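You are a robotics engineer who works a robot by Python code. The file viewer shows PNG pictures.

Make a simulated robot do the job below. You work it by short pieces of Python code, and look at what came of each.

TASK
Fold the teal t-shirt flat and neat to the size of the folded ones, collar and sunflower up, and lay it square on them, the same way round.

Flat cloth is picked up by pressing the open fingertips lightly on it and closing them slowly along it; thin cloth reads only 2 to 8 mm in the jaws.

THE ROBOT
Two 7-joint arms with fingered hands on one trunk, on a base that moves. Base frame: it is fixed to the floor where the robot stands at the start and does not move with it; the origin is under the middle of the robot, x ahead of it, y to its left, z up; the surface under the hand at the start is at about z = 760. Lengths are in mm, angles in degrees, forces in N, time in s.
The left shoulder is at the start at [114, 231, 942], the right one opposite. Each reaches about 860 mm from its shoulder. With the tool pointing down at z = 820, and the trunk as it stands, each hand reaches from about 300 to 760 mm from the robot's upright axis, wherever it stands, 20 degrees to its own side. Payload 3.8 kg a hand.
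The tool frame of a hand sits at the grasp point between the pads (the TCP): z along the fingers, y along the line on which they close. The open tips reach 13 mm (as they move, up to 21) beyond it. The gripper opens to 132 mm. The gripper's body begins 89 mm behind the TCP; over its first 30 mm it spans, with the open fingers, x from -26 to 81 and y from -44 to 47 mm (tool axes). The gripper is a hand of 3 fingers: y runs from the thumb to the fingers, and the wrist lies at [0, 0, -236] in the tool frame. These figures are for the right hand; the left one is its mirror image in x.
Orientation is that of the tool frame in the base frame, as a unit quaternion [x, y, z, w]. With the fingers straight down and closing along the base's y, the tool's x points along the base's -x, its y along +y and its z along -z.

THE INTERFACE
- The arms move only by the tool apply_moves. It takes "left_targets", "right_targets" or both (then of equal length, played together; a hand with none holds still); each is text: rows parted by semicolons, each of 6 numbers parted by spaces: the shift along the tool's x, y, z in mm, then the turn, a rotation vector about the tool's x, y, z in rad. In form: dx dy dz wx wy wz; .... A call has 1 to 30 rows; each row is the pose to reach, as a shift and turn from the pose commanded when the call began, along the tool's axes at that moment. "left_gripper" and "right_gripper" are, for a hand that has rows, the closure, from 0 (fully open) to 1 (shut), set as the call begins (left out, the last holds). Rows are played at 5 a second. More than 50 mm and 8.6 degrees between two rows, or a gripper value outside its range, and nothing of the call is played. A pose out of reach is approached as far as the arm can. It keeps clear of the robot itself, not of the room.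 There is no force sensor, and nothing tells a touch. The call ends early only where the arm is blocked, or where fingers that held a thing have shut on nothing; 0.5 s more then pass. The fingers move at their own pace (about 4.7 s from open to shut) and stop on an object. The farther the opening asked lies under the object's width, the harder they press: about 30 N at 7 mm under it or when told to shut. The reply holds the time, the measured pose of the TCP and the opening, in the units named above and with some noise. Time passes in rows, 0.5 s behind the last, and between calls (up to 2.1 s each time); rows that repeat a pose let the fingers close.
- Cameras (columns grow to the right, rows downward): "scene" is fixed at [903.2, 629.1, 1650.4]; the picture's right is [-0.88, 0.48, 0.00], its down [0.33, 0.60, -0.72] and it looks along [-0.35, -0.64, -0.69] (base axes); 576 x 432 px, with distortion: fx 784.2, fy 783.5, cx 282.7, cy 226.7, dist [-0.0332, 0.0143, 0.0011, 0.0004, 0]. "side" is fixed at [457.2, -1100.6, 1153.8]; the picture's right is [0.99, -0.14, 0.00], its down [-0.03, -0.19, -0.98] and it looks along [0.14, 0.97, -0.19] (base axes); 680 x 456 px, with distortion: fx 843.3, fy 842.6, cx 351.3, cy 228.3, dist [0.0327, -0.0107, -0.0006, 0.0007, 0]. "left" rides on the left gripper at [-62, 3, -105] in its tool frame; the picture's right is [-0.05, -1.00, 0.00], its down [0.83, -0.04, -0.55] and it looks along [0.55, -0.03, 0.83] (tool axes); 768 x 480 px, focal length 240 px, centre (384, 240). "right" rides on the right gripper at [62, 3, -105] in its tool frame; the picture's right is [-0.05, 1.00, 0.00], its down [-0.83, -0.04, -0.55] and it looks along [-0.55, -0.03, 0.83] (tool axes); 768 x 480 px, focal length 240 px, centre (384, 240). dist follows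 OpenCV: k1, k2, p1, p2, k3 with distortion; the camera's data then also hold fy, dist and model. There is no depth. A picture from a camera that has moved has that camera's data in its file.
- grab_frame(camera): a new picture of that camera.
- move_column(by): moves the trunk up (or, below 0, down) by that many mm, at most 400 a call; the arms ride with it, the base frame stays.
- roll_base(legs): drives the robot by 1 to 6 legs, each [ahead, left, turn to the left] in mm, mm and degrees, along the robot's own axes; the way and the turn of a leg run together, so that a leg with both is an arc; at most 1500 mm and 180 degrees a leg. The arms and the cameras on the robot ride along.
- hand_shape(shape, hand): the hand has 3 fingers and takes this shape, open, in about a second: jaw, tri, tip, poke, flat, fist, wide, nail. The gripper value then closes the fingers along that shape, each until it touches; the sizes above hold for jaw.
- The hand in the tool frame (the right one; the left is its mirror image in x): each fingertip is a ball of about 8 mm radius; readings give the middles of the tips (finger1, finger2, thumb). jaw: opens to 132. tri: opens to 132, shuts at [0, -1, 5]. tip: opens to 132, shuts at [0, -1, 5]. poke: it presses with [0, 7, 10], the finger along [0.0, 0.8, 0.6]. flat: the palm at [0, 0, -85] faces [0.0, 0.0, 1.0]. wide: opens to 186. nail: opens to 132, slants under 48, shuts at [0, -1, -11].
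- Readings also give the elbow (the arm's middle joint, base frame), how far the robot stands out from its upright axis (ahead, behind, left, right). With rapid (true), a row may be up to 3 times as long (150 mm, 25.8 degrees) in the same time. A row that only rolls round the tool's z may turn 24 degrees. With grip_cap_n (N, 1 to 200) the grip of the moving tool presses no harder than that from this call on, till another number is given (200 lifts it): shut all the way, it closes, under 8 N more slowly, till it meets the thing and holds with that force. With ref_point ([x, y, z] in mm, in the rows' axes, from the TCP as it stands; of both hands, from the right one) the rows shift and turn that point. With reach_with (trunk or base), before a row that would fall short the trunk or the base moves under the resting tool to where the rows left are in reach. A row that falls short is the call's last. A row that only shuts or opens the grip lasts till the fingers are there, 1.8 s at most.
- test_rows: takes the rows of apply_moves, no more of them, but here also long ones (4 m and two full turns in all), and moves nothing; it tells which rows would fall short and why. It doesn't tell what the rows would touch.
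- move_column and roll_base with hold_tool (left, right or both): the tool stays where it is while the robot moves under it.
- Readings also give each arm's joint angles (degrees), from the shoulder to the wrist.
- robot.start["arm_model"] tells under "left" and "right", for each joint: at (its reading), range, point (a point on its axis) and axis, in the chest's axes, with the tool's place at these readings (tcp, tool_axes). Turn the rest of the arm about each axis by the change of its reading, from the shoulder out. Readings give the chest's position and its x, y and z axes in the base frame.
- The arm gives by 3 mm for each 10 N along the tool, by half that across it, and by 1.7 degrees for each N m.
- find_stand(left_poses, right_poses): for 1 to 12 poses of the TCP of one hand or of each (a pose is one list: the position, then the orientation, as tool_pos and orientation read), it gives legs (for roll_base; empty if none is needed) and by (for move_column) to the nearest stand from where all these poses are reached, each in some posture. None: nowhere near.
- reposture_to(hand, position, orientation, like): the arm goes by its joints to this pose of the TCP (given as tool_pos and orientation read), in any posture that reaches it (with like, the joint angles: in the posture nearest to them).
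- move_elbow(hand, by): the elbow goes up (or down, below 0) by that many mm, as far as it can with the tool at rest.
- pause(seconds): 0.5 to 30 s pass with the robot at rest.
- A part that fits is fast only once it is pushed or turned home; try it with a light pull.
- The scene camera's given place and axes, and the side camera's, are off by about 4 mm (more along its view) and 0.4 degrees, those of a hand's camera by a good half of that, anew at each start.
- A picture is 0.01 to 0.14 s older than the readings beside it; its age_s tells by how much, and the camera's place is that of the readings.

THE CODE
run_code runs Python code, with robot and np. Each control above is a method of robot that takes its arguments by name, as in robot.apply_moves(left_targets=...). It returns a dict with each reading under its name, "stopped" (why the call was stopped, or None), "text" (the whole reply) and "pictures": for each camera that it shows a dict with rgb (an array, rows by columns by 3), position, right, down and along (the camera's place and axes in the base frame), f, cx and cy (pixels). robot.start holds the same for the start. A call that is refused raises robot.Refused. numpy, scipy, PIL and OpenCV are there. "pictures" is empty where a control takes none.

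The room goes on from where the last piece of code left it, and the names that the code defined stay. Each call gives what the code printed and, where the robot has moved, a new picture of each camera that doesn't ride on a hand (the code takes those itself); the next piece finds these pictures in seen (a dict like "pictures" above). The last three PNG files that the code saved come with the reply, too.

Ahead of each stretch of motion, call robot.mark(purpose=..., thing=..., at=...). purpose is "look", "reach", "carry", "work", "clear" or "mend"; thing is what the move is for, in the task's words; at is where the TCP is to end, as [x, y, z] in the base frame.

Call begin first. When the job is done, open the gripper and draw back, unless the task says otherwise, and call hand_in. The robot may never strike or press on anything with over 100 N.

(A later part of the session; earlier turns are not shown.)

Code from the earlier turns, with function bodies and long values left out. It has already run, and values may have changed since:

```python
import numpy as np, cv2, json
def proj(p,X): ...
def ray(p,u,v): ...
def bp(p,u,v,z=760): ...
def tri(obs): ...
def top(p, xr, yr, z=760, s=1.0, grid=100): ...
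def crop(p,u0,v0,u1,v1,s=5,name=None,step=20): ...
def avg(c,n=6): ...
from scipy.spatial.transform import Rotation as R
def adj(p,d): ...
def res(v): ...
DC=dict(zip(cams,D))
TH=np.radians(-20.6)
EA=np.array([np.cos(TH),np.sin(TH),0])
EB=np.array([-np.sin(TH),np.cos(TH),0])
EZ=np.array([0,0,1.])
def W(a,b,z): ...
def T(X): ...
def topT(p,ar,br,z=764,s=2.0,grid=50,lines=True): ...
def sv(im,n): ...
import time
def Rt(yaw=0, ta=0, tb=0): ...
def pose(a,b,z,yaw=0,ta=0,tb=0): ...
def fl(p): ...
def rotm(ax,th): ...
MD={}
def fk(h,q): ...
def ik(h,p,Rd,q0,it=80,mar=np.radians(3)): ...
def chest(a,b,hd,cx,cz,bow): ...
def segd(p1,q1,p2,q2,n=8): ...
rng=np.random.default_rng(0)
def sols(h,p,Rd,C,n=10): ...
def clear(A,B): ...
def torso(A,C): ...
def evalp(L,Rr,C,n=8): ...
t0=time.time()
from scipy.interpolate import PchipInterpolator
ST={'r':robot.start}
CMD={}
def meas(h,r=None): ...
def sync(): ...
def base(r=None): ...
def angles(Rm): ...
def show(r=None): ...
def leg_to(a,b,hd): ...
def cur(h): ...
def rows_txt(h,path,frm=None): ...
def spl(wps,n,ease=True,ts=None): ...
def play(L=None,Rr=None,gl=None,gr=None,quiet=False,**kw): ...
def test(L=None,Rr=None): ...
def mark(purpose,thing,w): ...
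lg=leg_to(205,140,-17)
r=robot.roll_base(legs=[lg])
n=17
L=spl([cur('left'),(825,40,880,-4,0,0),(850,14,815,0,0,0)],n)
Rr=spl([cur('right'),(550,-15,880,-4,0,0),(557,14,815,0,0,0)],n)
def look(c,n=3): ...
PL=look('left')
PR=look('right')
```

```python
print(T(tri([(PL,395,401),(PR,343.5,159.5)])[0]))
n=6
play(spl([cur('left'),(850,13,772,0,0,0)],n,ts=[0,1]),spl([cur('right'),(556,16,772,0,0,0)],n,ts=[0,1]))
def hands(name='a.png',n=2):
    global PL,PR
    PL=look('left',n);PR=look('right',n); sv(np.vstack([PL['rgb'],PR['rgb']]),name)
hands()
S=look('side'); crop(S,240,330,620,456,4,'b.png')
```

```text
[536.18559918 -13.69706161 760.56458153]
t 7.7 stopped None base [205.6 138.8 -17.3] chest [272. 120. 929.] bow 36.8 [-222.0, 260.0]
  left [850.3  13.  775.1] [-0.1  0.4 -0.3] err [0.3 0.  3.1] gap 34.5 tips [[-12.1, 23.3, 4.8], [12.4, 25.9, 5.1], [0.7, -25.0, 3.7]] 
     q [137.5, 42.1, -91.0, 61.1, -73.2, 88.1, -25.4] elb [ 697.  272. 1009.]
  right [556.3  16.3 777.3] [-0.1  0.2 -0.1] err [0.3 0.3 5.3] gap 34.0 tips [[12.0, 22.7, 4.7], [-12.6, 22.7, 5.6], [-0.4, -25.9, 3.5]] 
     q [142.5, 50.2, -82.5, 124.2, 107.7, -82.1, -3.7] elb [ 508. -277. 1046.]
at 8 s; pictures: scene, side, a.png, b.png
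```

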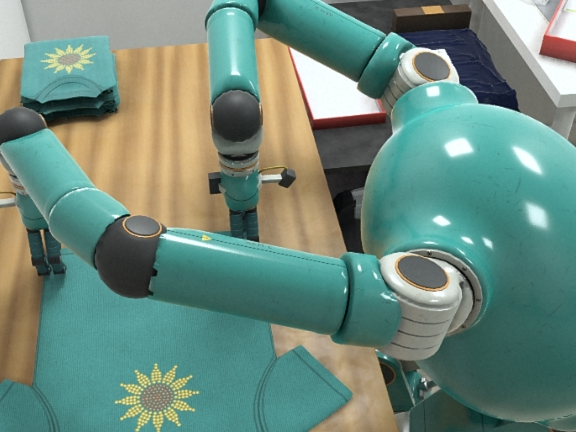

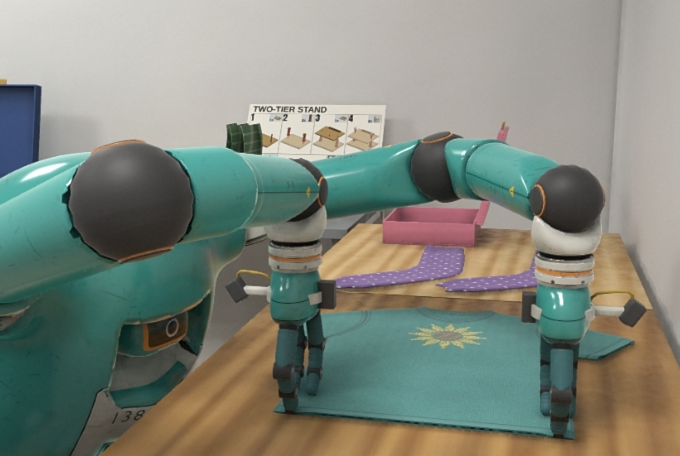

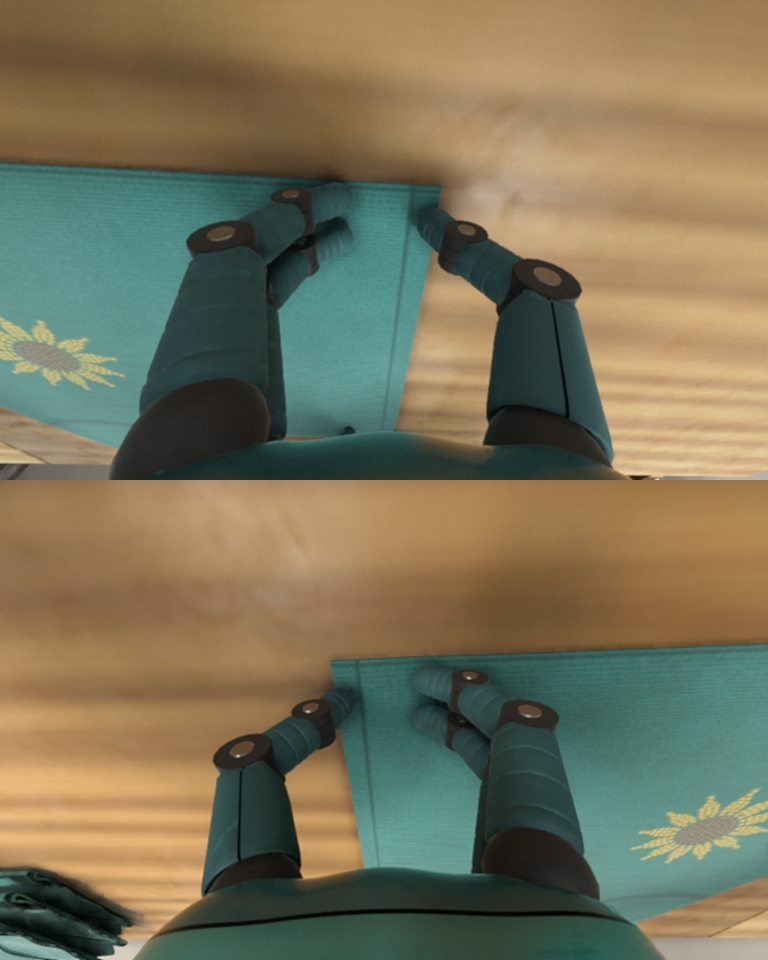

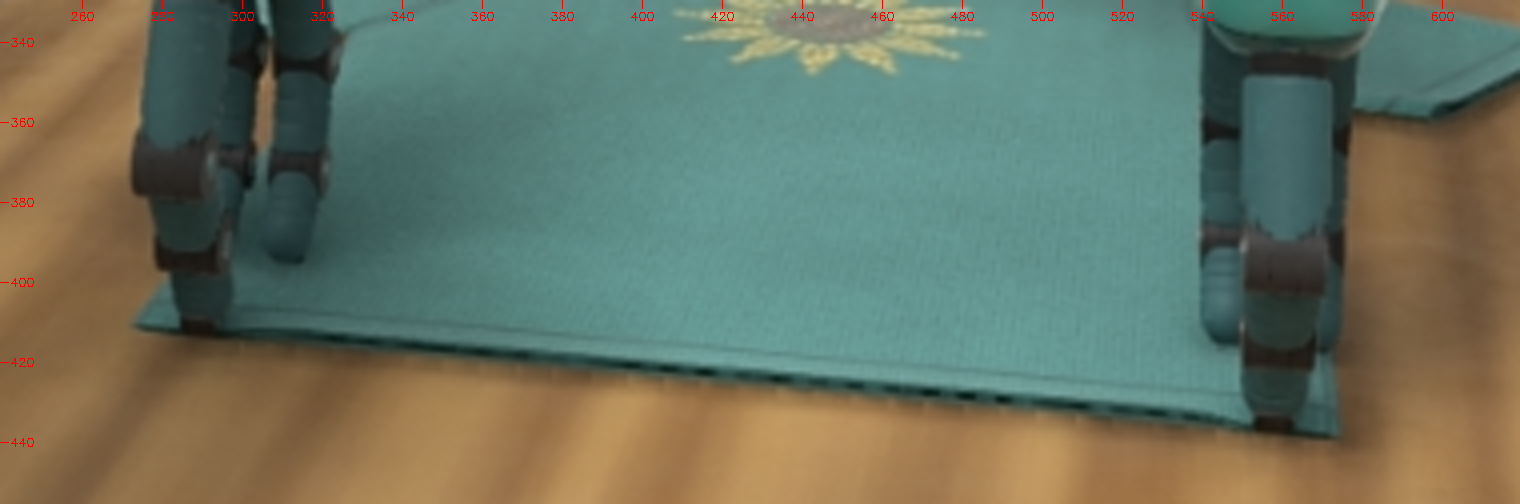

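```python
play([(850,13,772,0,0,0)]*7,[(556,16,774,0,0,0)]*7,gl=1,gr=1)
hands('a.png')
mark('work','turn the teal t-shirt over',(825,-125,1210))
n=5
play(spl([cur('left'),(848,8,825,0,0,0)],n),spl([cur('right'),(556,10,827,0,0,0)],n))
hands('c.png')
S=look('side'); crop(S,240,300,620,456,4,'b.png')
```

```text
t 9.6 stopped None base [205.6 138.9 -17.3] chest [272. 120. 929.] bow 36.8 [-222.0, 260.0]
  left [850.2  14.3 775.8] [-0.1  0.3 -0.2] err [0.2 1.3 3.8] gap 0.0 tips [[-11.8, 4.1, 5.5], [12.8, 4.7, 6.8], [-0.3, -11.0, 3.5]] 
     q [137.6, 42.1, -90.9, 61.0, -73.1, 88.4, -25.4] elb [ 697.  272. 1010.]
  right [556.2  17.8 778.4] [-0.1  0.3  0.1] err [0.2 1.8 4.4] gap 0.0 tips [[12.3, 7.4, 6.4], [-12.7, 6.0, 6.1], [-0.1, -11.6, 5.1]] 
     q [142.6, 50.2, -82.3, 124.1, 107.9, -82.1, -3.7] elb [ 509. -276. 1046.]
t 11.6 stopped None base [205.6 138.8 -17.3] chest [273. 119. 929.] bow 36.9 [-222.0, 260.0]
  left [848.9   8.5 824.5] [-0.1  0.2 -0.1] err [ 0.9  0.5 -0.5] gap 0.0 tips [[-13.4, 2.4, 5.1], [12.5, 4.3, 4.8], [-0.5, -8.2, 3.9]] 
     q [141.7, 40.6, -89.4, 56.4, -71.7, 93.8, -27.1] elb [ 689.  260. 1031.]
  right [556.2  10.7 827. ] [-0.1  0.  -0.1] err [0.2 0.7 0. ] gap 0.0 tips [[11.8, 3.6, 4.9], [-12.1, 3.0, 3.6], [0.3, -8.1, 2.3]] 
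     q [147.0, 52.6, -79.0, 121.5, 114.9, -86.4, -6.8] elb [ 494. -281. 1070.]
at 14 s; pictures: scene, side, a.png, c.png, b.png
```

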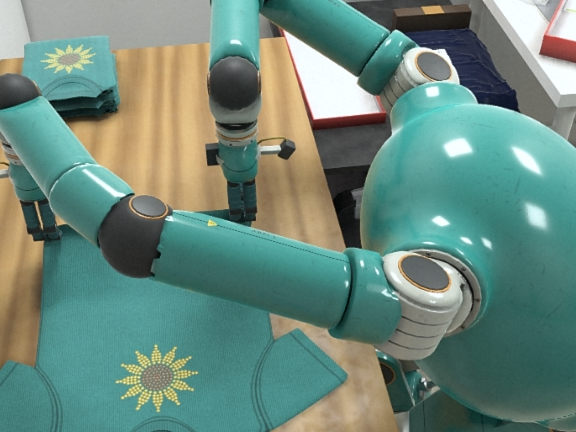

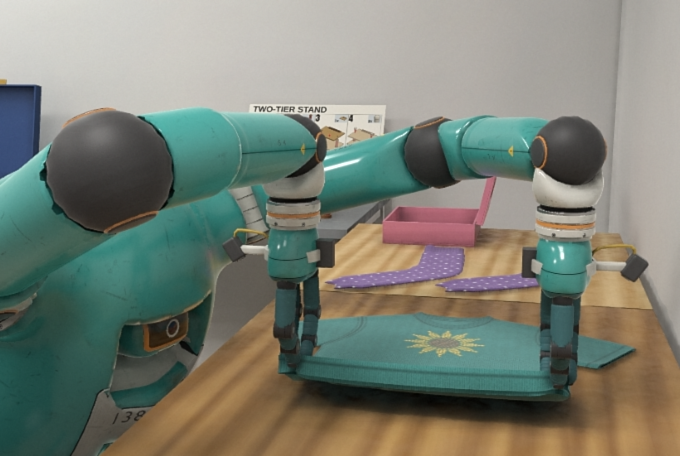

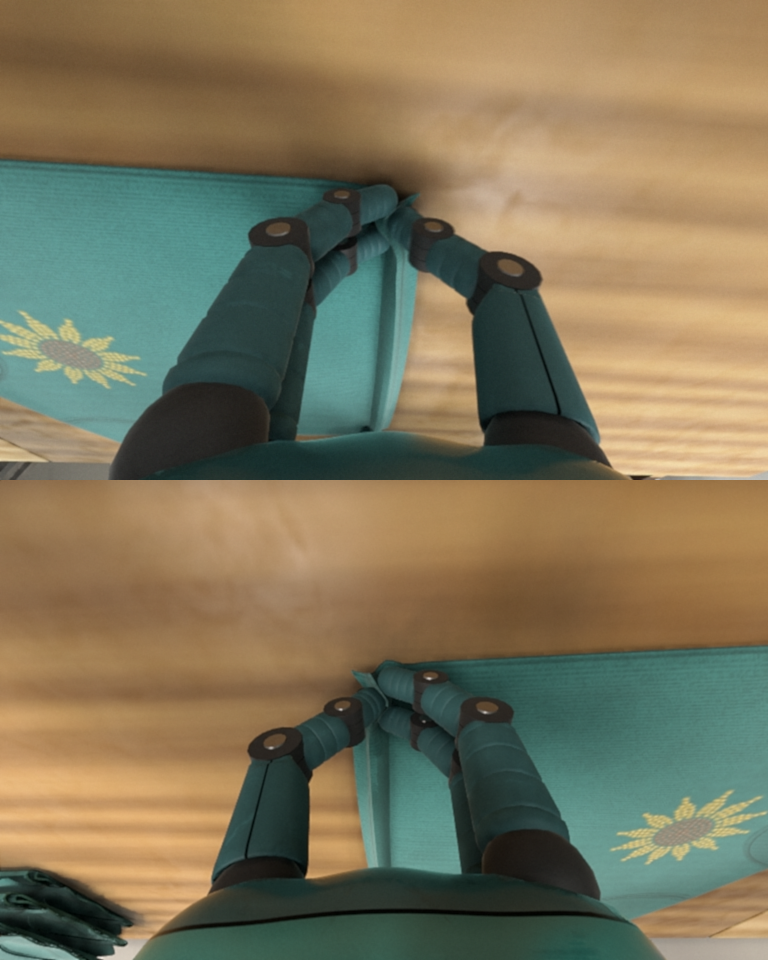

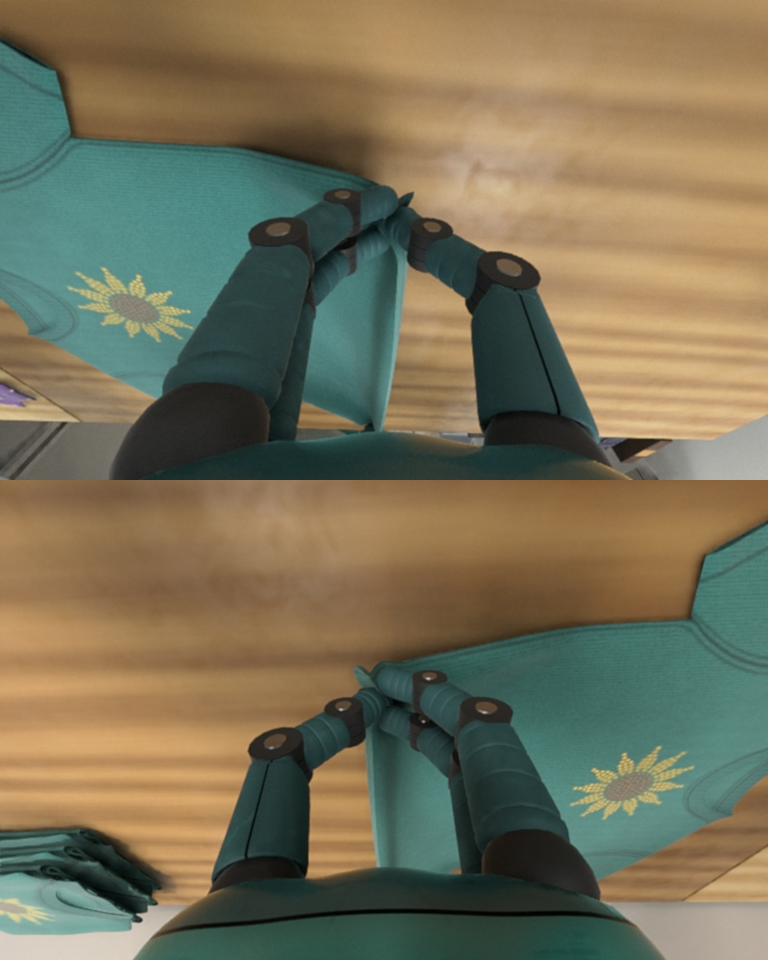

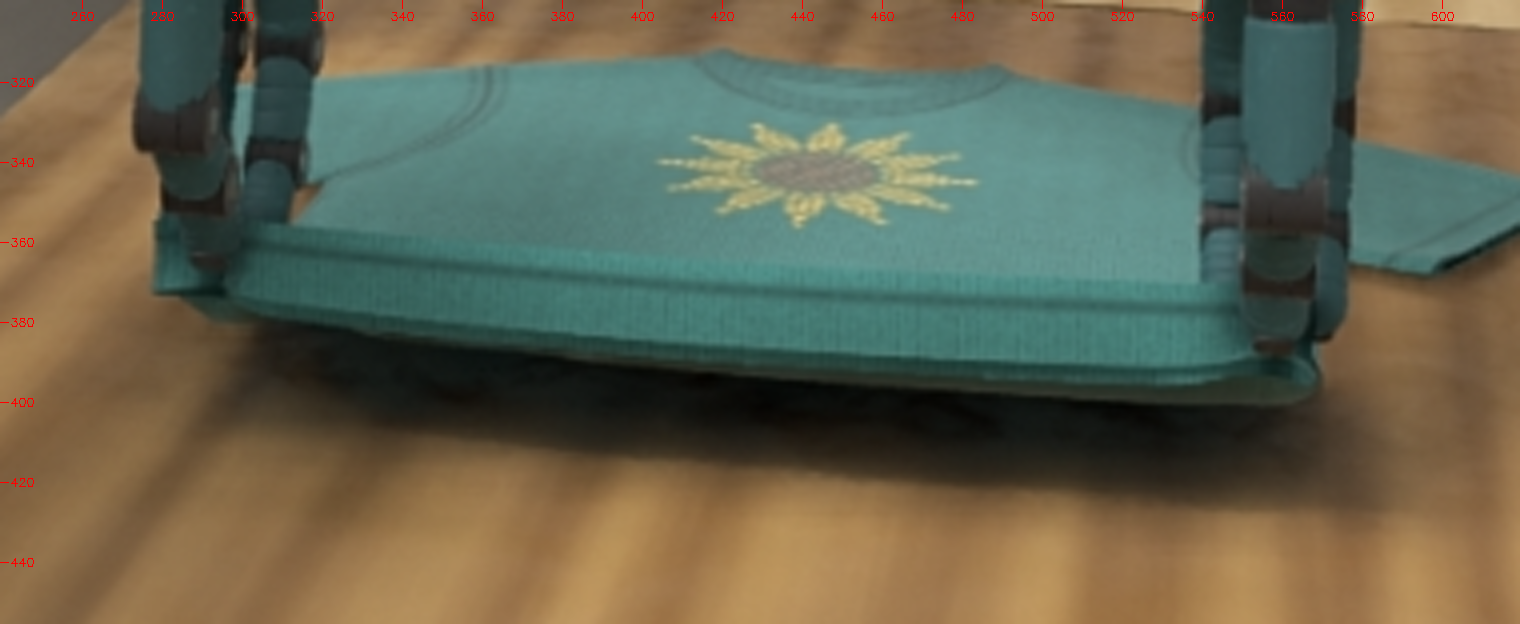

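```python
n=13
L=spl([cur('left'),(838,-50,900,0,4,-15),(818,-125,975,0,10,-42)],n); Rr=spl([cur('right'),(546,-50,900,0,3,-15),(526,-125,975,0,8,-42)],n)
test(L,Rr)
play(L,Rr)
S=look('side',1); sv(S['rgb'],'a.png')
```

```text
right hand would fall short: row 11, 12, 13 (row 11: joint 1, 6 at its end (1 is at the shoulder); short by 12.0 mm and 3.0 degrees; the last pose is in reach with the trunk moved by 50.0 mm; with reach_with the robot looks for a place from which the rows are in reach)
t 16.7 stopped None base [205.6 138.8 -17.3] chest [273. 119. 928.] bow 37.0 [-222.0, 260.0]
  left [ 823.4 -111.4  963.3] [ -0.1   8.9 -36.6] err [  5.4  13.6 -11.7] gap 0.0 tips [[-13.4, 2.4, 5.1], [12.5, 4.3, 4.8], [-0.5, -8.2, 3.9]] 
     q [146.2, 47.1, -78.0, 68.8, -70.0, 67.8, -16.4] elb [ 682.  294. 1063.]
  right [ 533.1 -104.2  954.7] [  0.1   6.4 -33.5] err [  7.1  20.8 -20.3] gap 0.0 tips [[11.8, 3.6, 4.9], [-11.3, 1.7, 4.1], [0.3, -8.1, 2.3]] 
     q [169.9, 55.1, -86.9, 119.8, 120.9, -115.3, -13.2] elb [ 431. -263. 1162.]
at 17 s; pictures: scene, side, a.png
```

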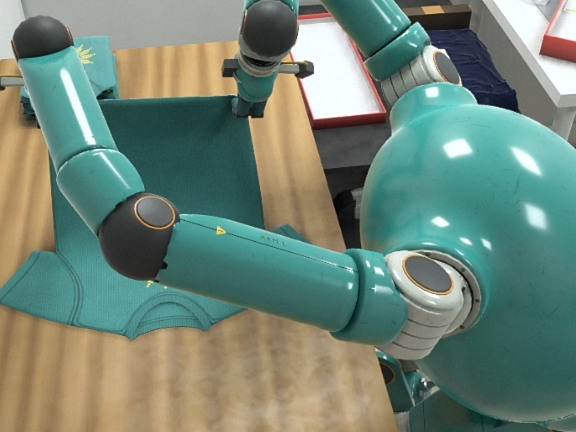

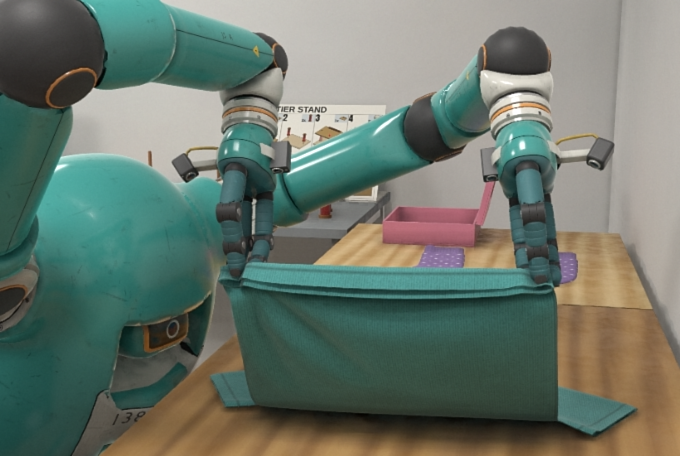

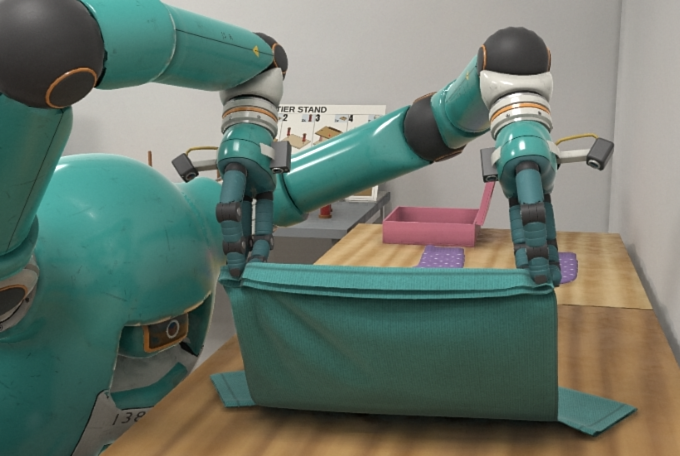

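```python
sync()
r=robot.move_column(by=235); ST['r']=r; show(); sync(); print(r['text'][-400:])
```

```text
t 20.6 stopped None base [204.6 137.4 -17.1] chest [ 211.  139. 1162.] bow 13.7 [-457.0, 25.0]
  left [ 824.2 -112.1 1195. ] [  0.3   9.  -36.6] err [  0.8  -0.7 231.7] gap 0.0 tips [[-13.4, 2.4, 5.1], [12.5, 4.3, 4.8], [-0.3, -9.5, 3.9]] 
     q [119.2, 29.0, -66.8, 40.7, -73.0, 73.4, -32.6] elb [ 611.  248. 1283.]
  right [ 535.4 -103.7 1188.2] [ -0.1   6.5 -33.5] err [  2.3   0.5 233.5] gap 0.0 tips [[11.8, 3.6, 4.9], [-11.3, 1.7, 4.1], [0.3, -8.1, 2.3]] 
     q [138.1, 50.7, -82.9, 110.6, 109.9, -115.1, -23.2] elb [ 386. -246. 1386.]
.3, 1.7, 4.1], [0.3, -8.1, 2.3]]
right_joint angles: [138.1, 50.7, -82.9, 110.6, 109.9, -115.1, -23.2]
right_elbow: [275.2, -366.0, 1386.0]
trunk travel left (down, up): [-457.0, 25.0]
robot x, y, heading: [239.8, 56.6, -37.7]
stands out: [710.0, 280.0, 310.0, 370.0]
chest position: [246.5, 55.8, 1161.9]
chest axes: [[0.7677, -0.5956, -0.2365], [0.6129, 0.7901, -0.0002], [0.1869, -0.1448, 0.9716]]
at 21 s; pictures: scene, side
```

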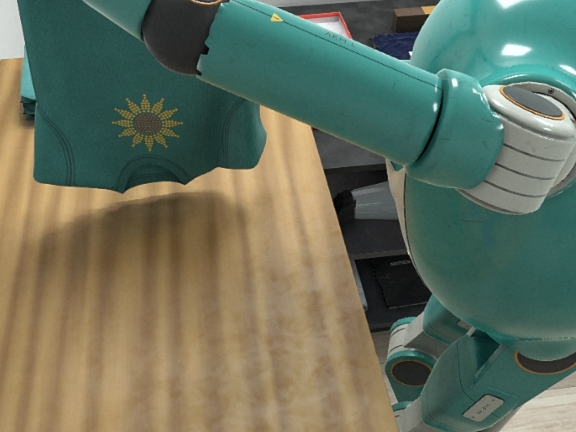

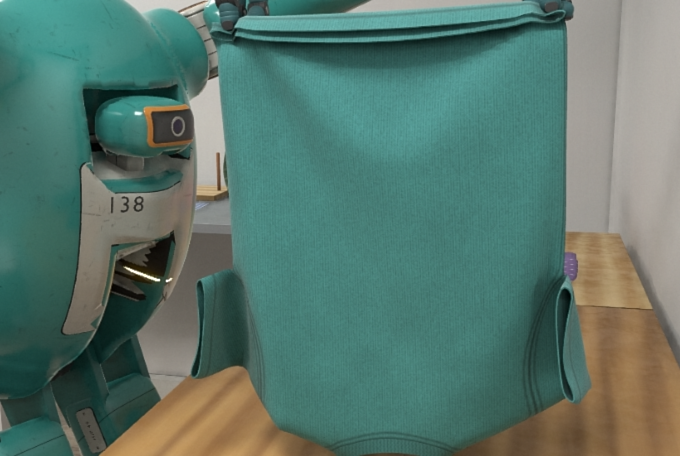

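```python
S=look('scene')
def bpb(p,u,v,b):
    d=ray(p,u,v); t=(b-p['position']@EB)/(d@EB); return T(p['position']+t*d)
for uv in [(123,193),(187,184),(147,123)]: print([bpb(S,*uv,b).round(0) for b in (-120,-105,-90)])
def ok(L=None,Rr=None):
    a={}
    if L is not None: a['left_targets']=rows_txt('left',L)
    if Rr is not None: a['right_targets']=rows_txt('right',Rr)
    t=robot.test_rows(**a)['text']; print('\n'.join(l for l in t.split('\n') if 'fingertips at' not in l)); return 'fall short' not in t
n=22
for tb,ta in [(0,0),(15,0),(15,10)]:
    L=spl([cur('left'),(822,-100,1165,0,9,-35),(820,-58,1130,0,9,-30),(818,130,960,0,5,-12),(817,310,802,0,0,0),(817,345,780,0,0,0)],n)
    Rr=spl([cur('right'),(531,-100,1165,0,6,-33),(528,-58,1130,0,6,-29),(524,130,960,0,5,-8),(523,310,802,0,ta,tb),(523,345,782,0,ta,tb)],n)
    ok(L,Rr)
```

```text
[array([ 746., -120.,  771.]), array([ 744., -105.,  784.]), array([743., -90., 797.])]
[array([ 637., -120.,  777.]), array([ 637., -105.,  790.]), array([637., -90., 803.])]
[array([ 689., -120.,  911.]), array([ 688., -105.,  922.]), array([687., -90., 933.])]
every row is in reach
every row is in reach
every row is in reach
at 25 s; pictures: scene, side
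```

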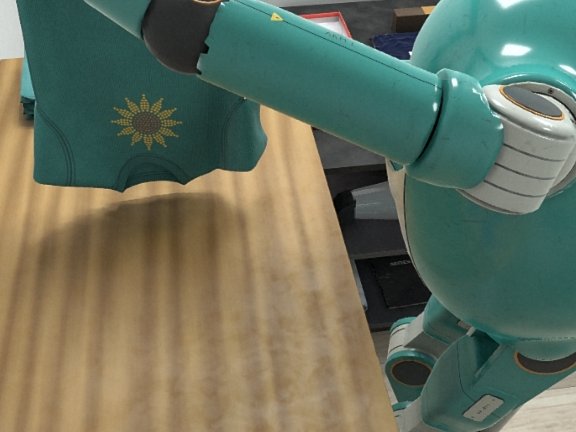

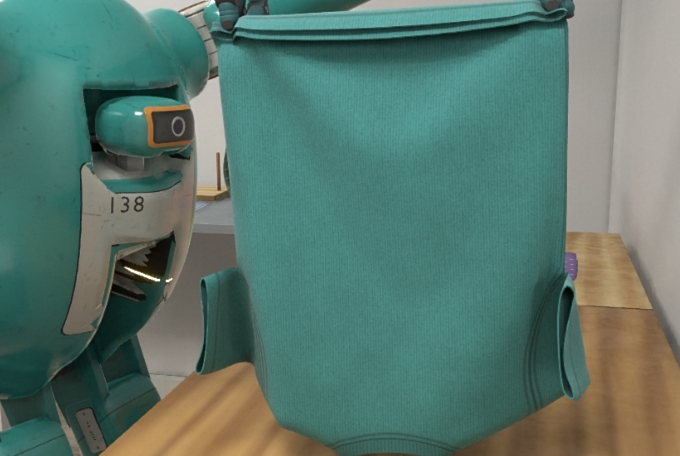

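```python
n=27
ts=[0,1.2,2.8,8,13,14.5]
L=spl([cur('left'),(822,-95,1170,0,9,-35),(820,-50,1132,0,9,-30),(818,130,962,0,5,-12),(817,312,803,0,0,0),(817,348,781,0,0,0)],n,ts=ts)
Rr=spl([cur('right'),(531,-92,1167,0,6,-33),(528,-48,1132,0,6,-29),(524,132,964,0,5,-10),(523,314,805,0,0,0),(523,350,783,0,0,0)],n,ts=ts)
mark('work','lay the teal t-shirt face down',(817,348,781))
play(L,Rr)
hands('a.png')
S=look('side'); sv(topT(S,(380,1000),(-150,480),s=1.6),'b.png')
```

```text
t 31.9 stopped None base [204.3 137.4 -17.1] chest [ 209.  139. 1162.] bow 13.5 [-457.0, 25.0]
  left [817.3 349.6 784.6] [-0.4 -0.   0.2] err [0.3 1.6 3.6] gap 0.0 tips [[-13.4, 2.4, 5.1], [12.5, 4.3, 4.8], [-0.3, -9.5, 3.9]] 
     q [79.4, 68.7, -86.6, 78.5, -86.0, 64.4, -46.7] elb [ 602.  513. 1148.]
  right [519.  346.  788.2] [ 0.1 -0.1  0.3] err [-4.  -4.   5.2] gap 0.0 tips [[11.8, 3.6, 4.9], [-12.0, 2.6, 4.9], [0.3, -8.1, 2.3]] 
     q [108.9, -23.5, -94.6, 54.7, 96.2, -68.9, -7.9] elb [ 452.   73. 1127.]
at 32 s; pictures: scene, side, a.png, b.png
```

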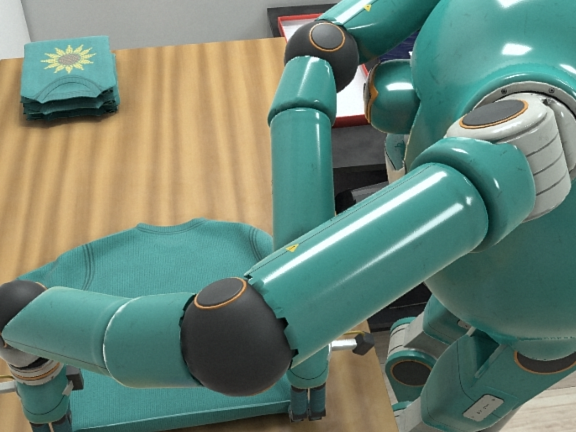

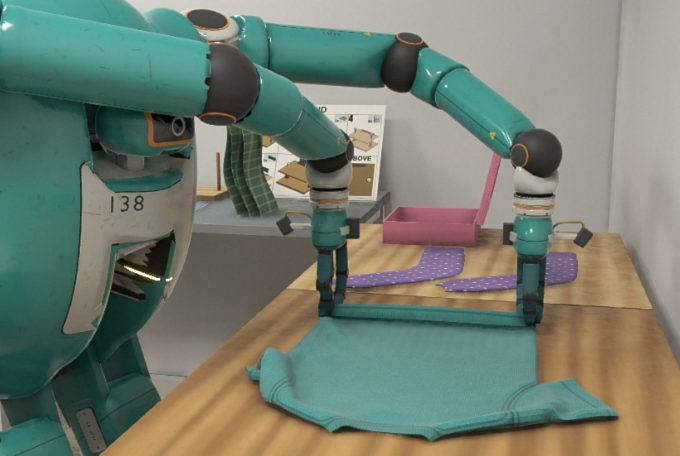

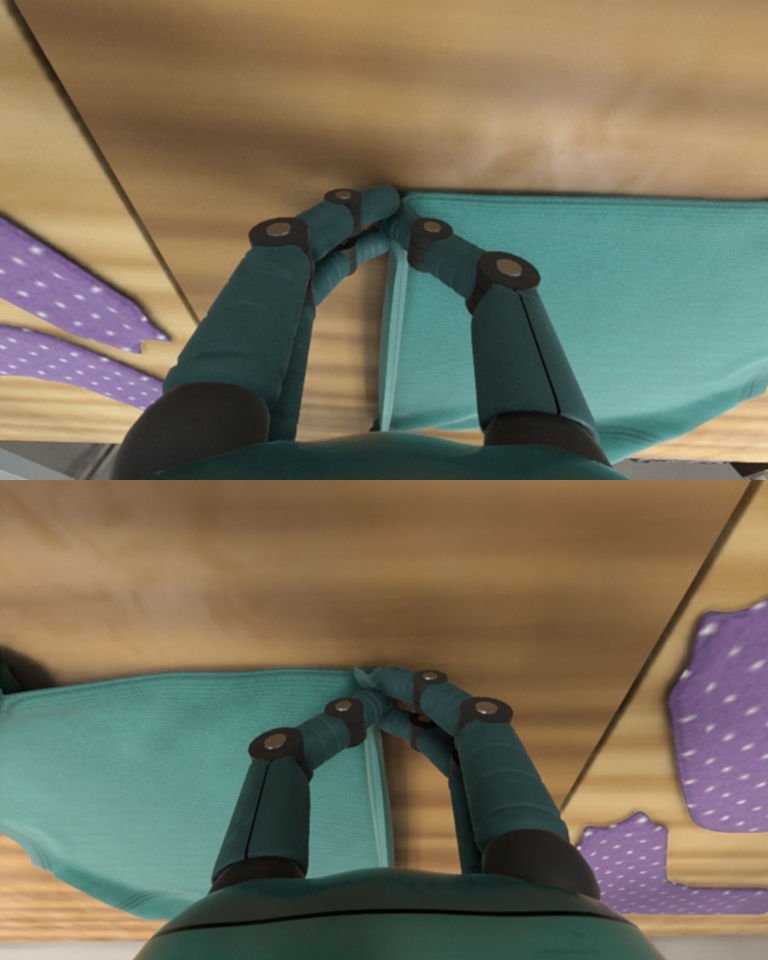

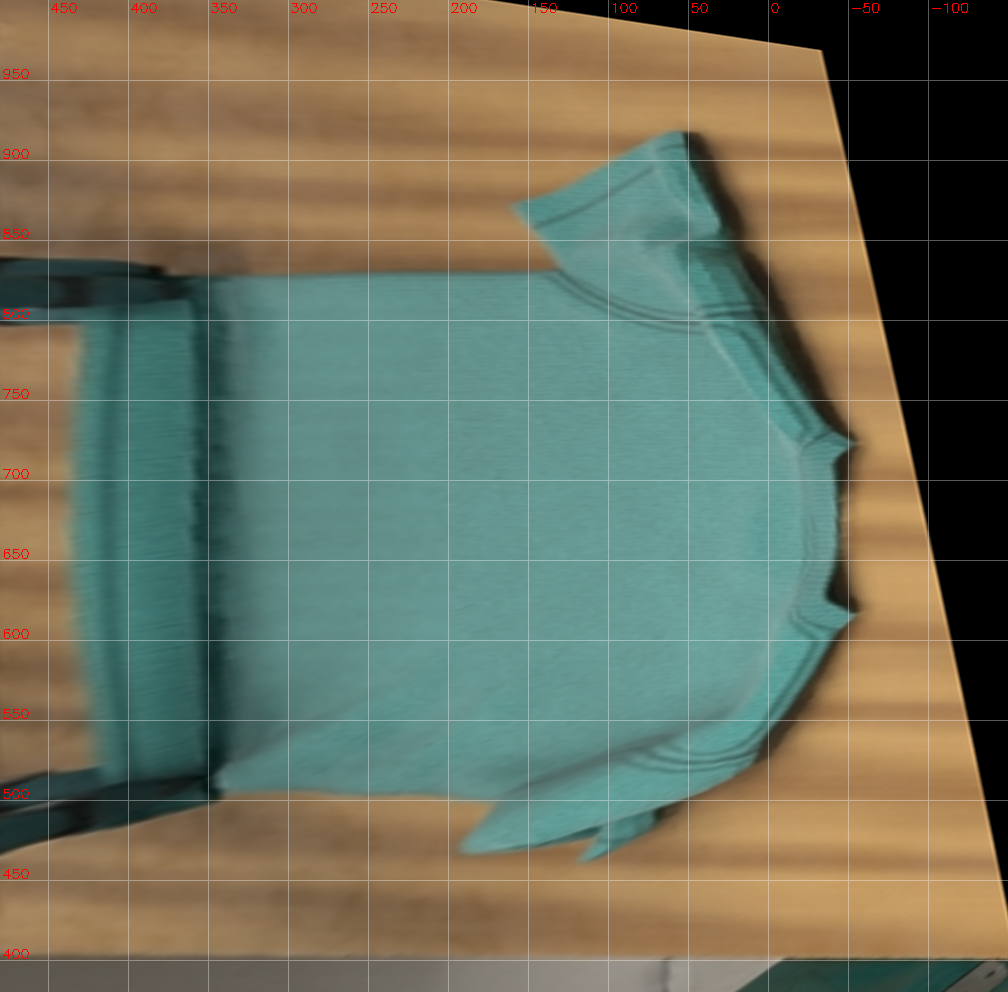

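```python
S=look('side',4); crop(S,230,290,640,456,4,'a.png'); crop(S,235,330,365,445,10,'b.png',10)
C=look('scene',4); crop(C,0,200,380,432,4,'c.png')
```

```text
at 32 s; pictures: a.png, b.png, c.png
```

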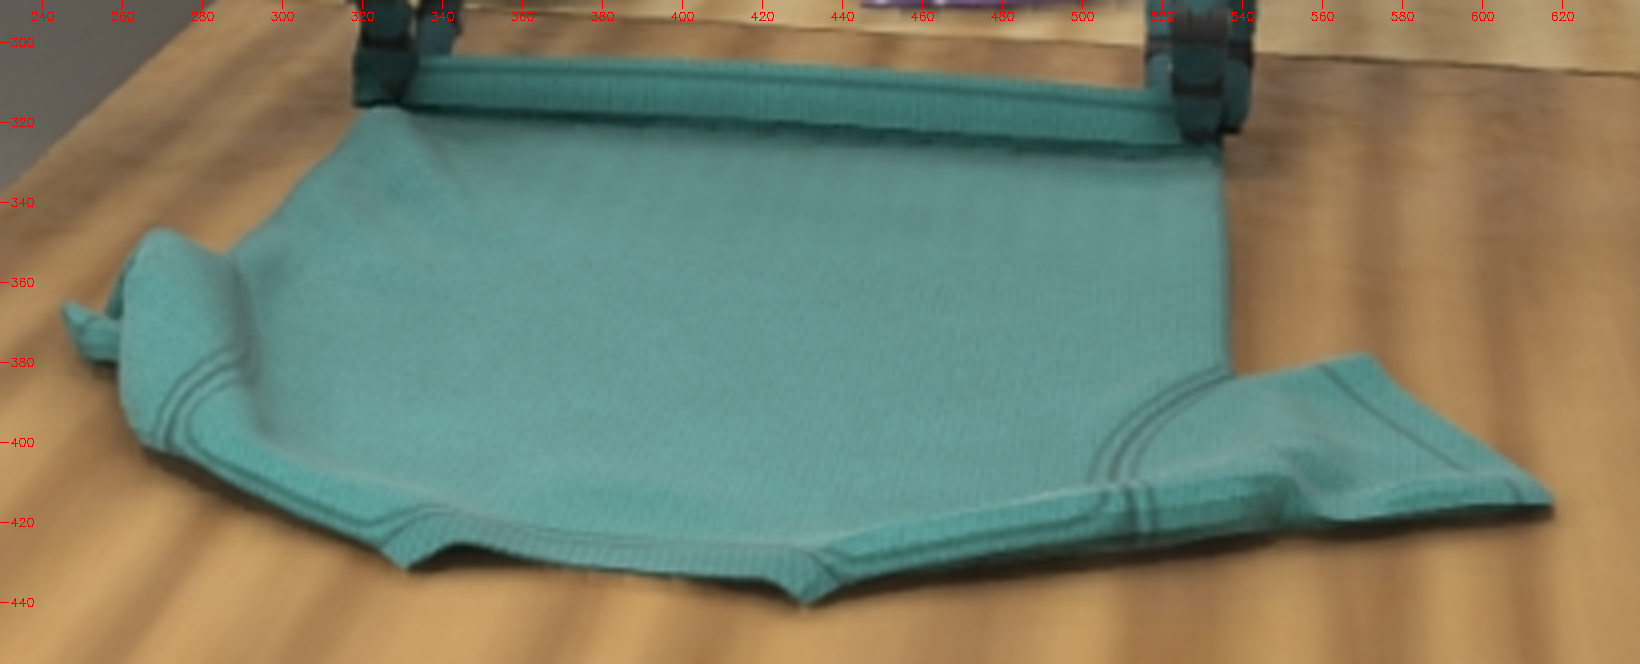

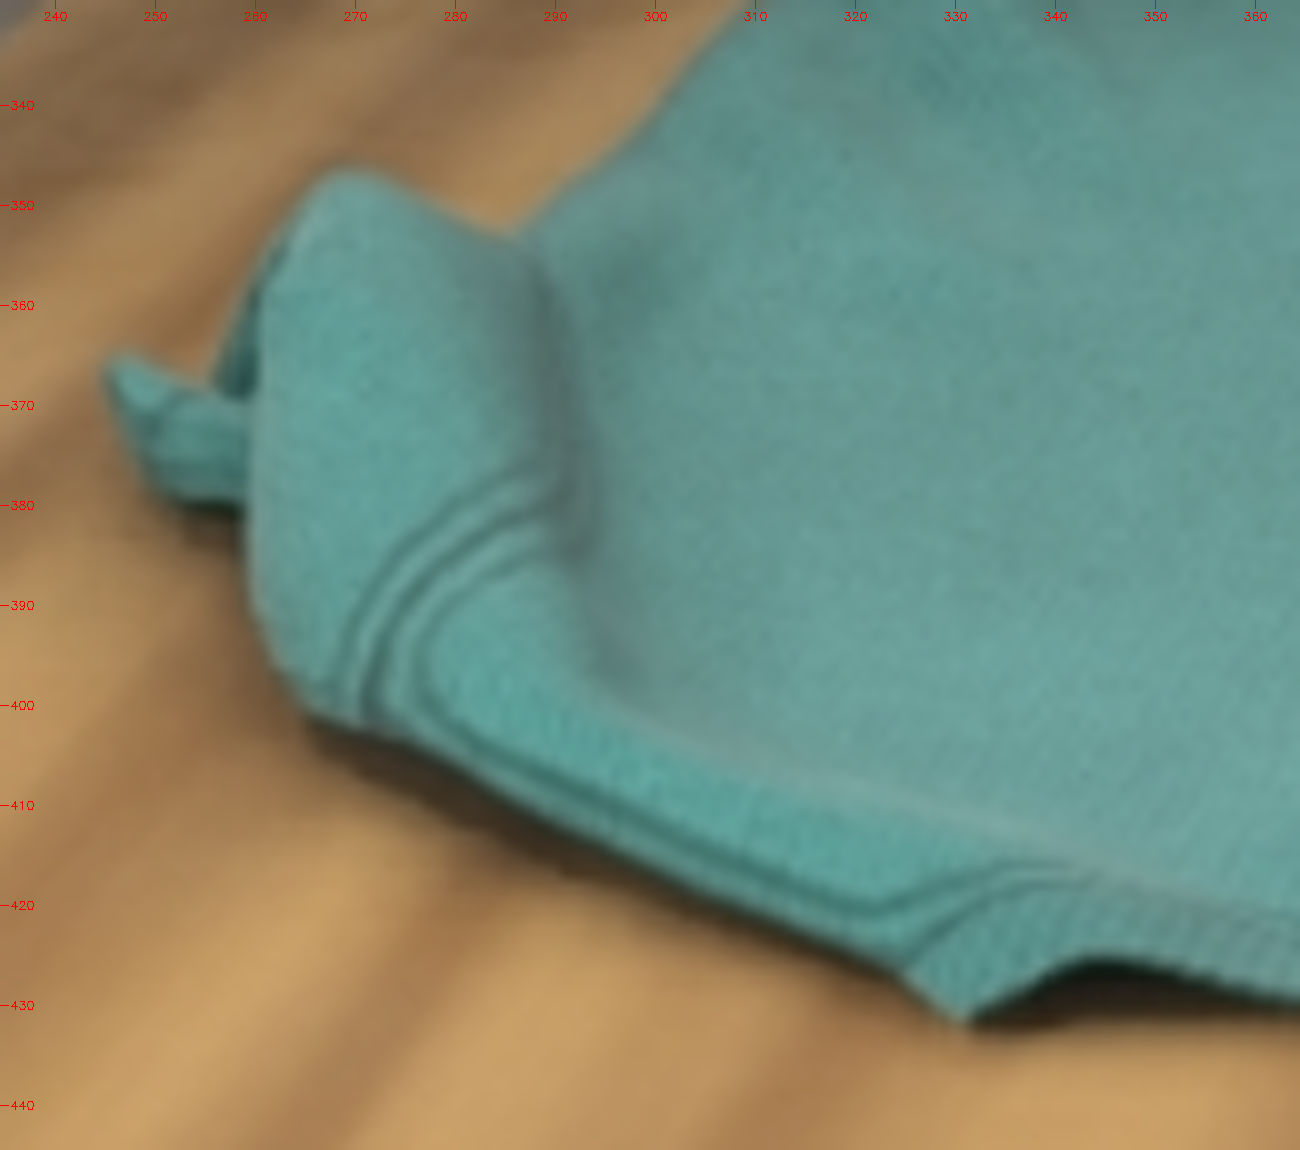

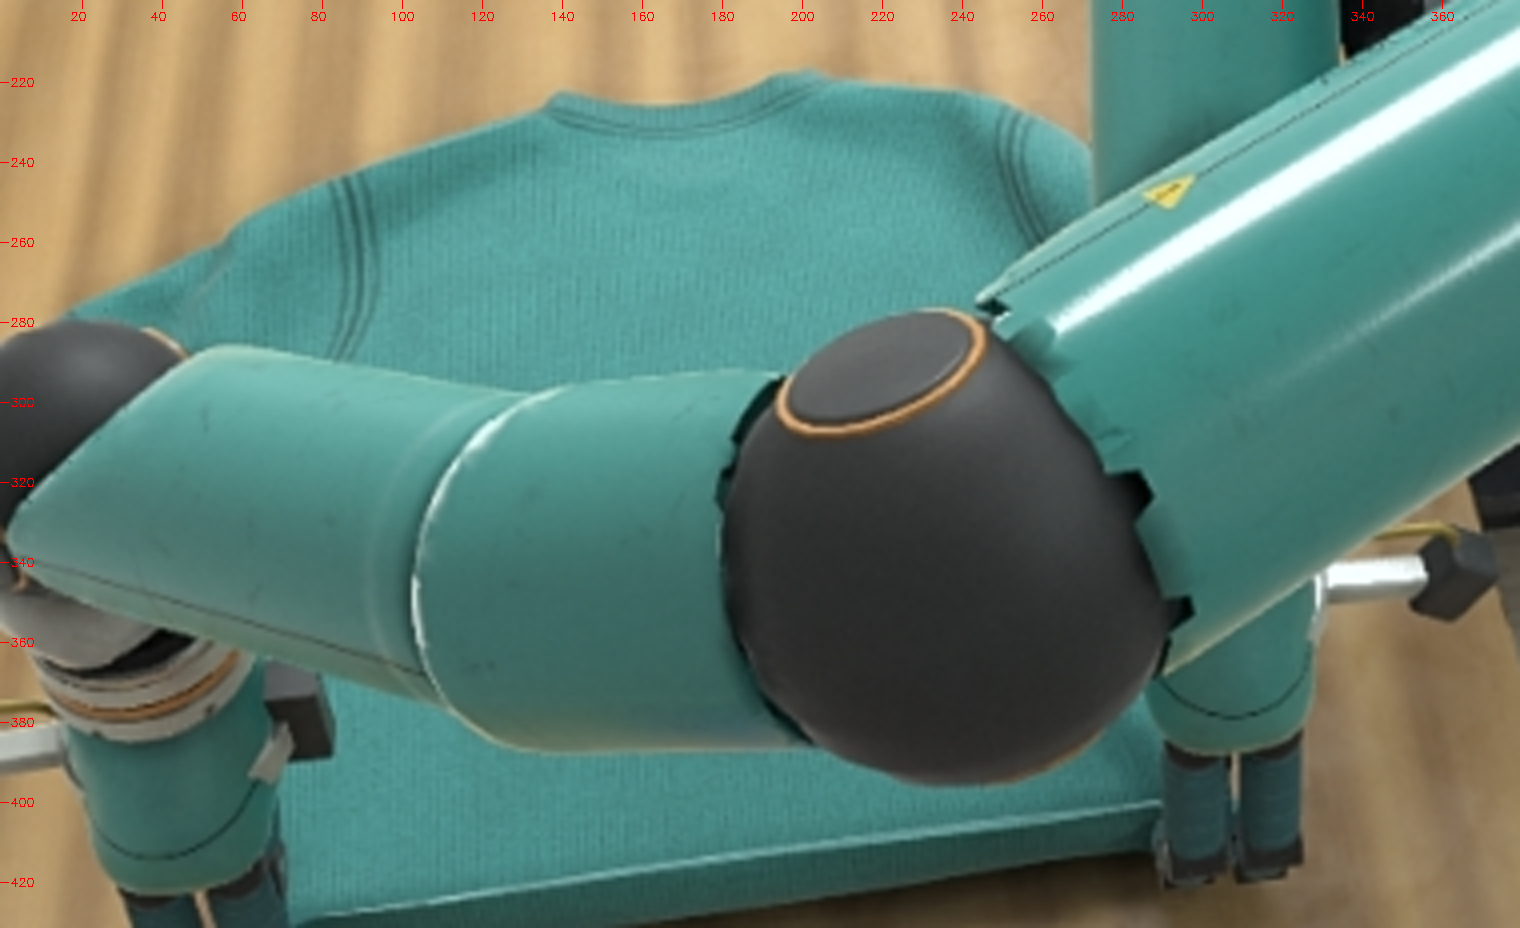

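```python
sync()
mark('clear','hem of the teal t-shirt',(817,385,830))
l=cur('left'); r_=cur('right')
L=np.array([l+[0,db,dz,0,0,0] for db,dz in [(0,0),(2,0),(6,1),(11,2),(17,5),(24,12),(30,25),(34,42)]])
Rr=np.array([r_+[0,db,dz,0,0,tb] for db,dz,tb in [(0,0,0),(2,0,1),(6,1,2),(11,2,4),(17,5,6),(24,12,8),(30,25,10),(34,42,11)]])
if ok(L,Rr):
    play(L,Rr,gl=0.72,gr=0.72)
    hands('a.png')
    S=look('side',3); crop(S,230,270,640,456,4,'b.png')
```

```text
every row is in reach
t 35.1 stopped None base [204.3 137.4 -17.1] chest [ 209.  139. 1162.] bow 13.5 [-457.0, 25.0]
  left [818.  383.7 827.7] [-0.4  0.1  0.2] err [0.7 0.1 1.1] gap 37.5 tips [[-12.3, 27.5, 4.9], [11.4, 25.4, 4.7], [-0.6, -28.3, 4.1]] 
     q [81.0, 75.5, -84.7, 81.5, -83.8, 67.9, -50.2] elb [ 586.  539. 1173.]
  right [518.4 380.1 830.2] [-0.  -0.3 11.3] err [-0.6  0.1  0. ] gap 37.5 tips [[12.0, 27.5, 4.4], [-12.5, 27.3, 5.4], [0.0, -27.9, 4.2]] 
     q [109.9, -18.3, -88.4, 62.5, 94.0, -62.9, -5.1] elb [ 467.   51. 1142.]
at 35 s; pictures: scene, side, a.png, b.png
```

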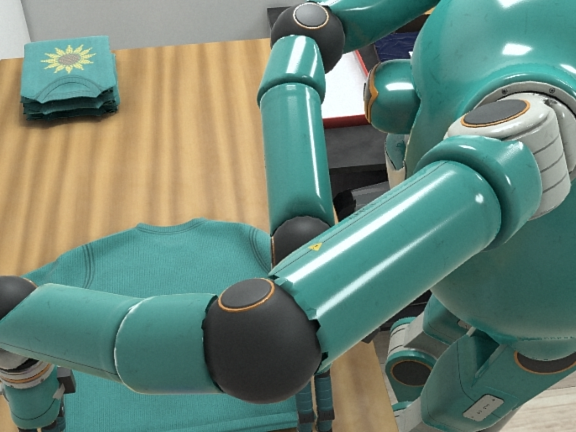

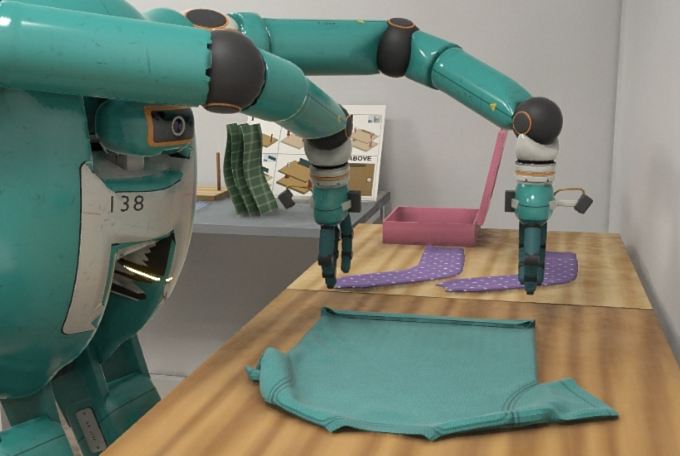

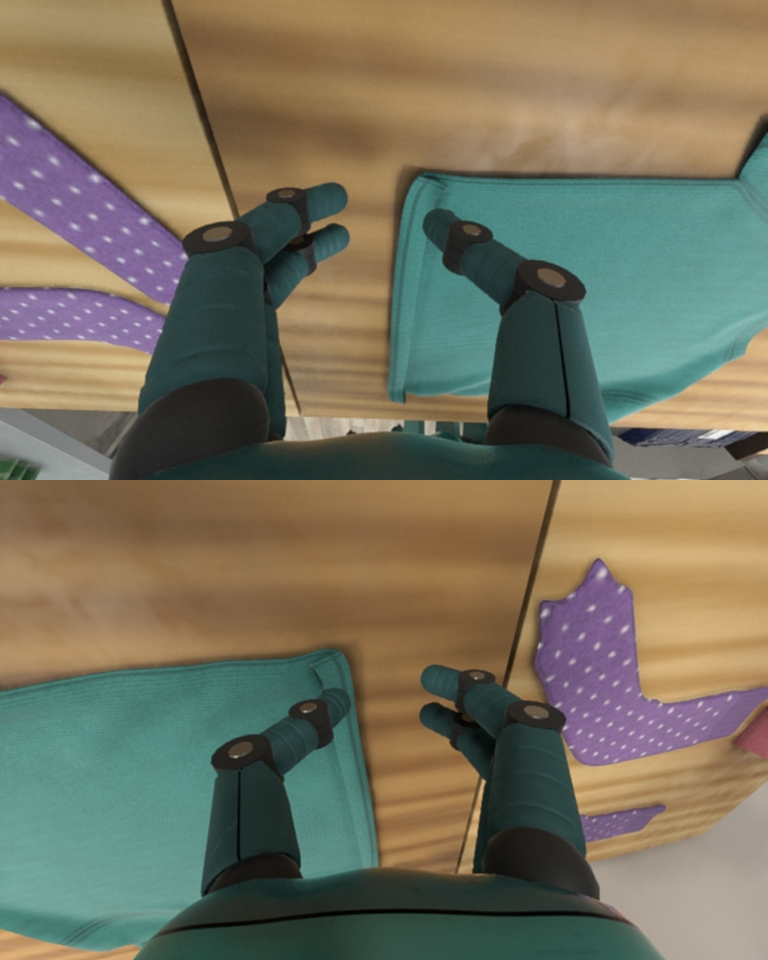

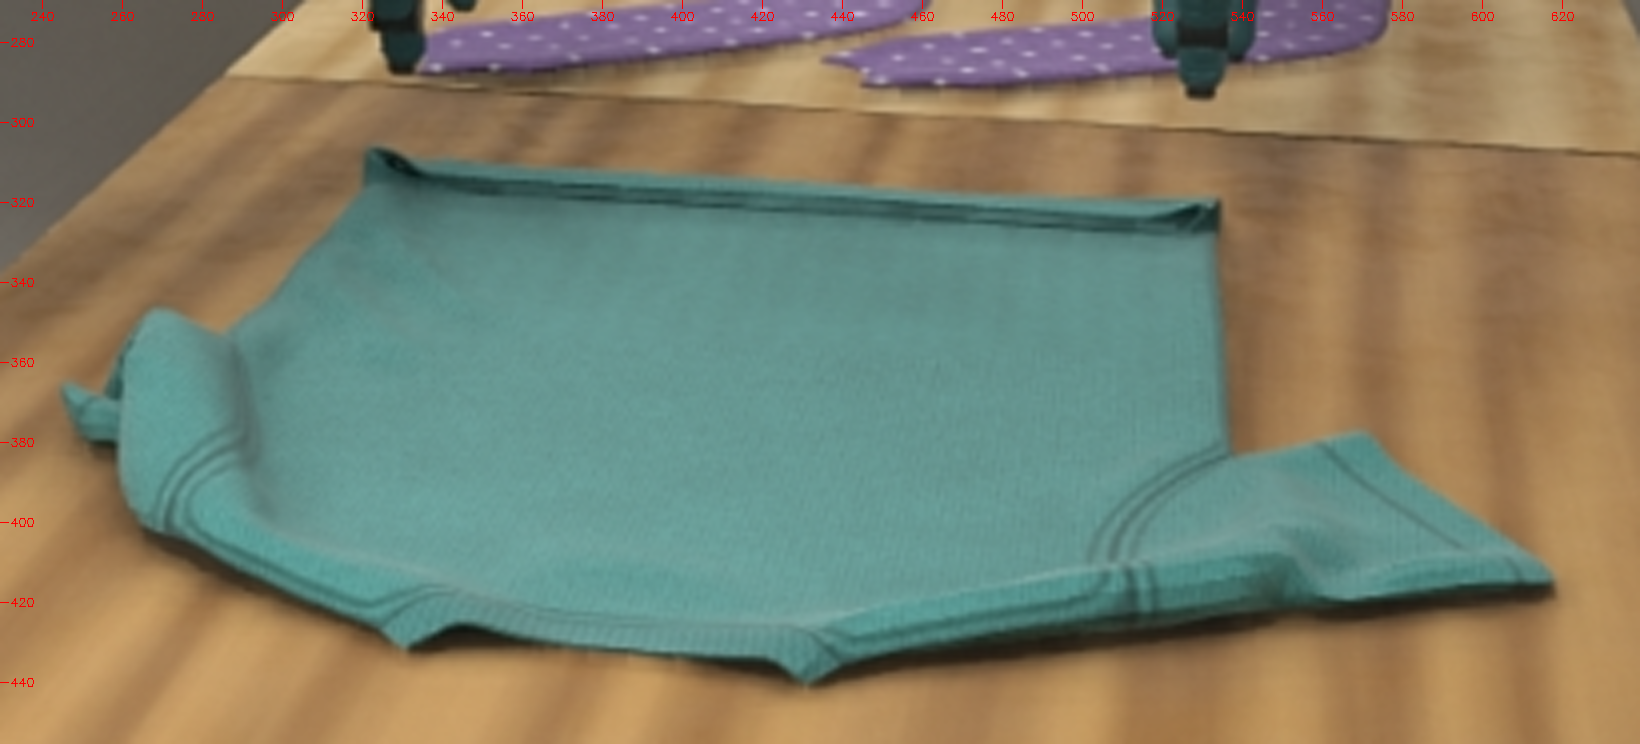

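```python
hands('c.png',4)
sv(np.hstack([topT(PL,(470,870),(250,450),z=770,s=2.5),topT(PR,(470,870),(250,450),z=770,s=2.5)]),'a.png')
sv(np.hstack([crop(PL,370,155,490,275,6,None,10),crop(PR,270,150,390,270,6,None,10)]),'b.png')
```

```text
at 35 s; pictures: c.png, a.png, b.png
```

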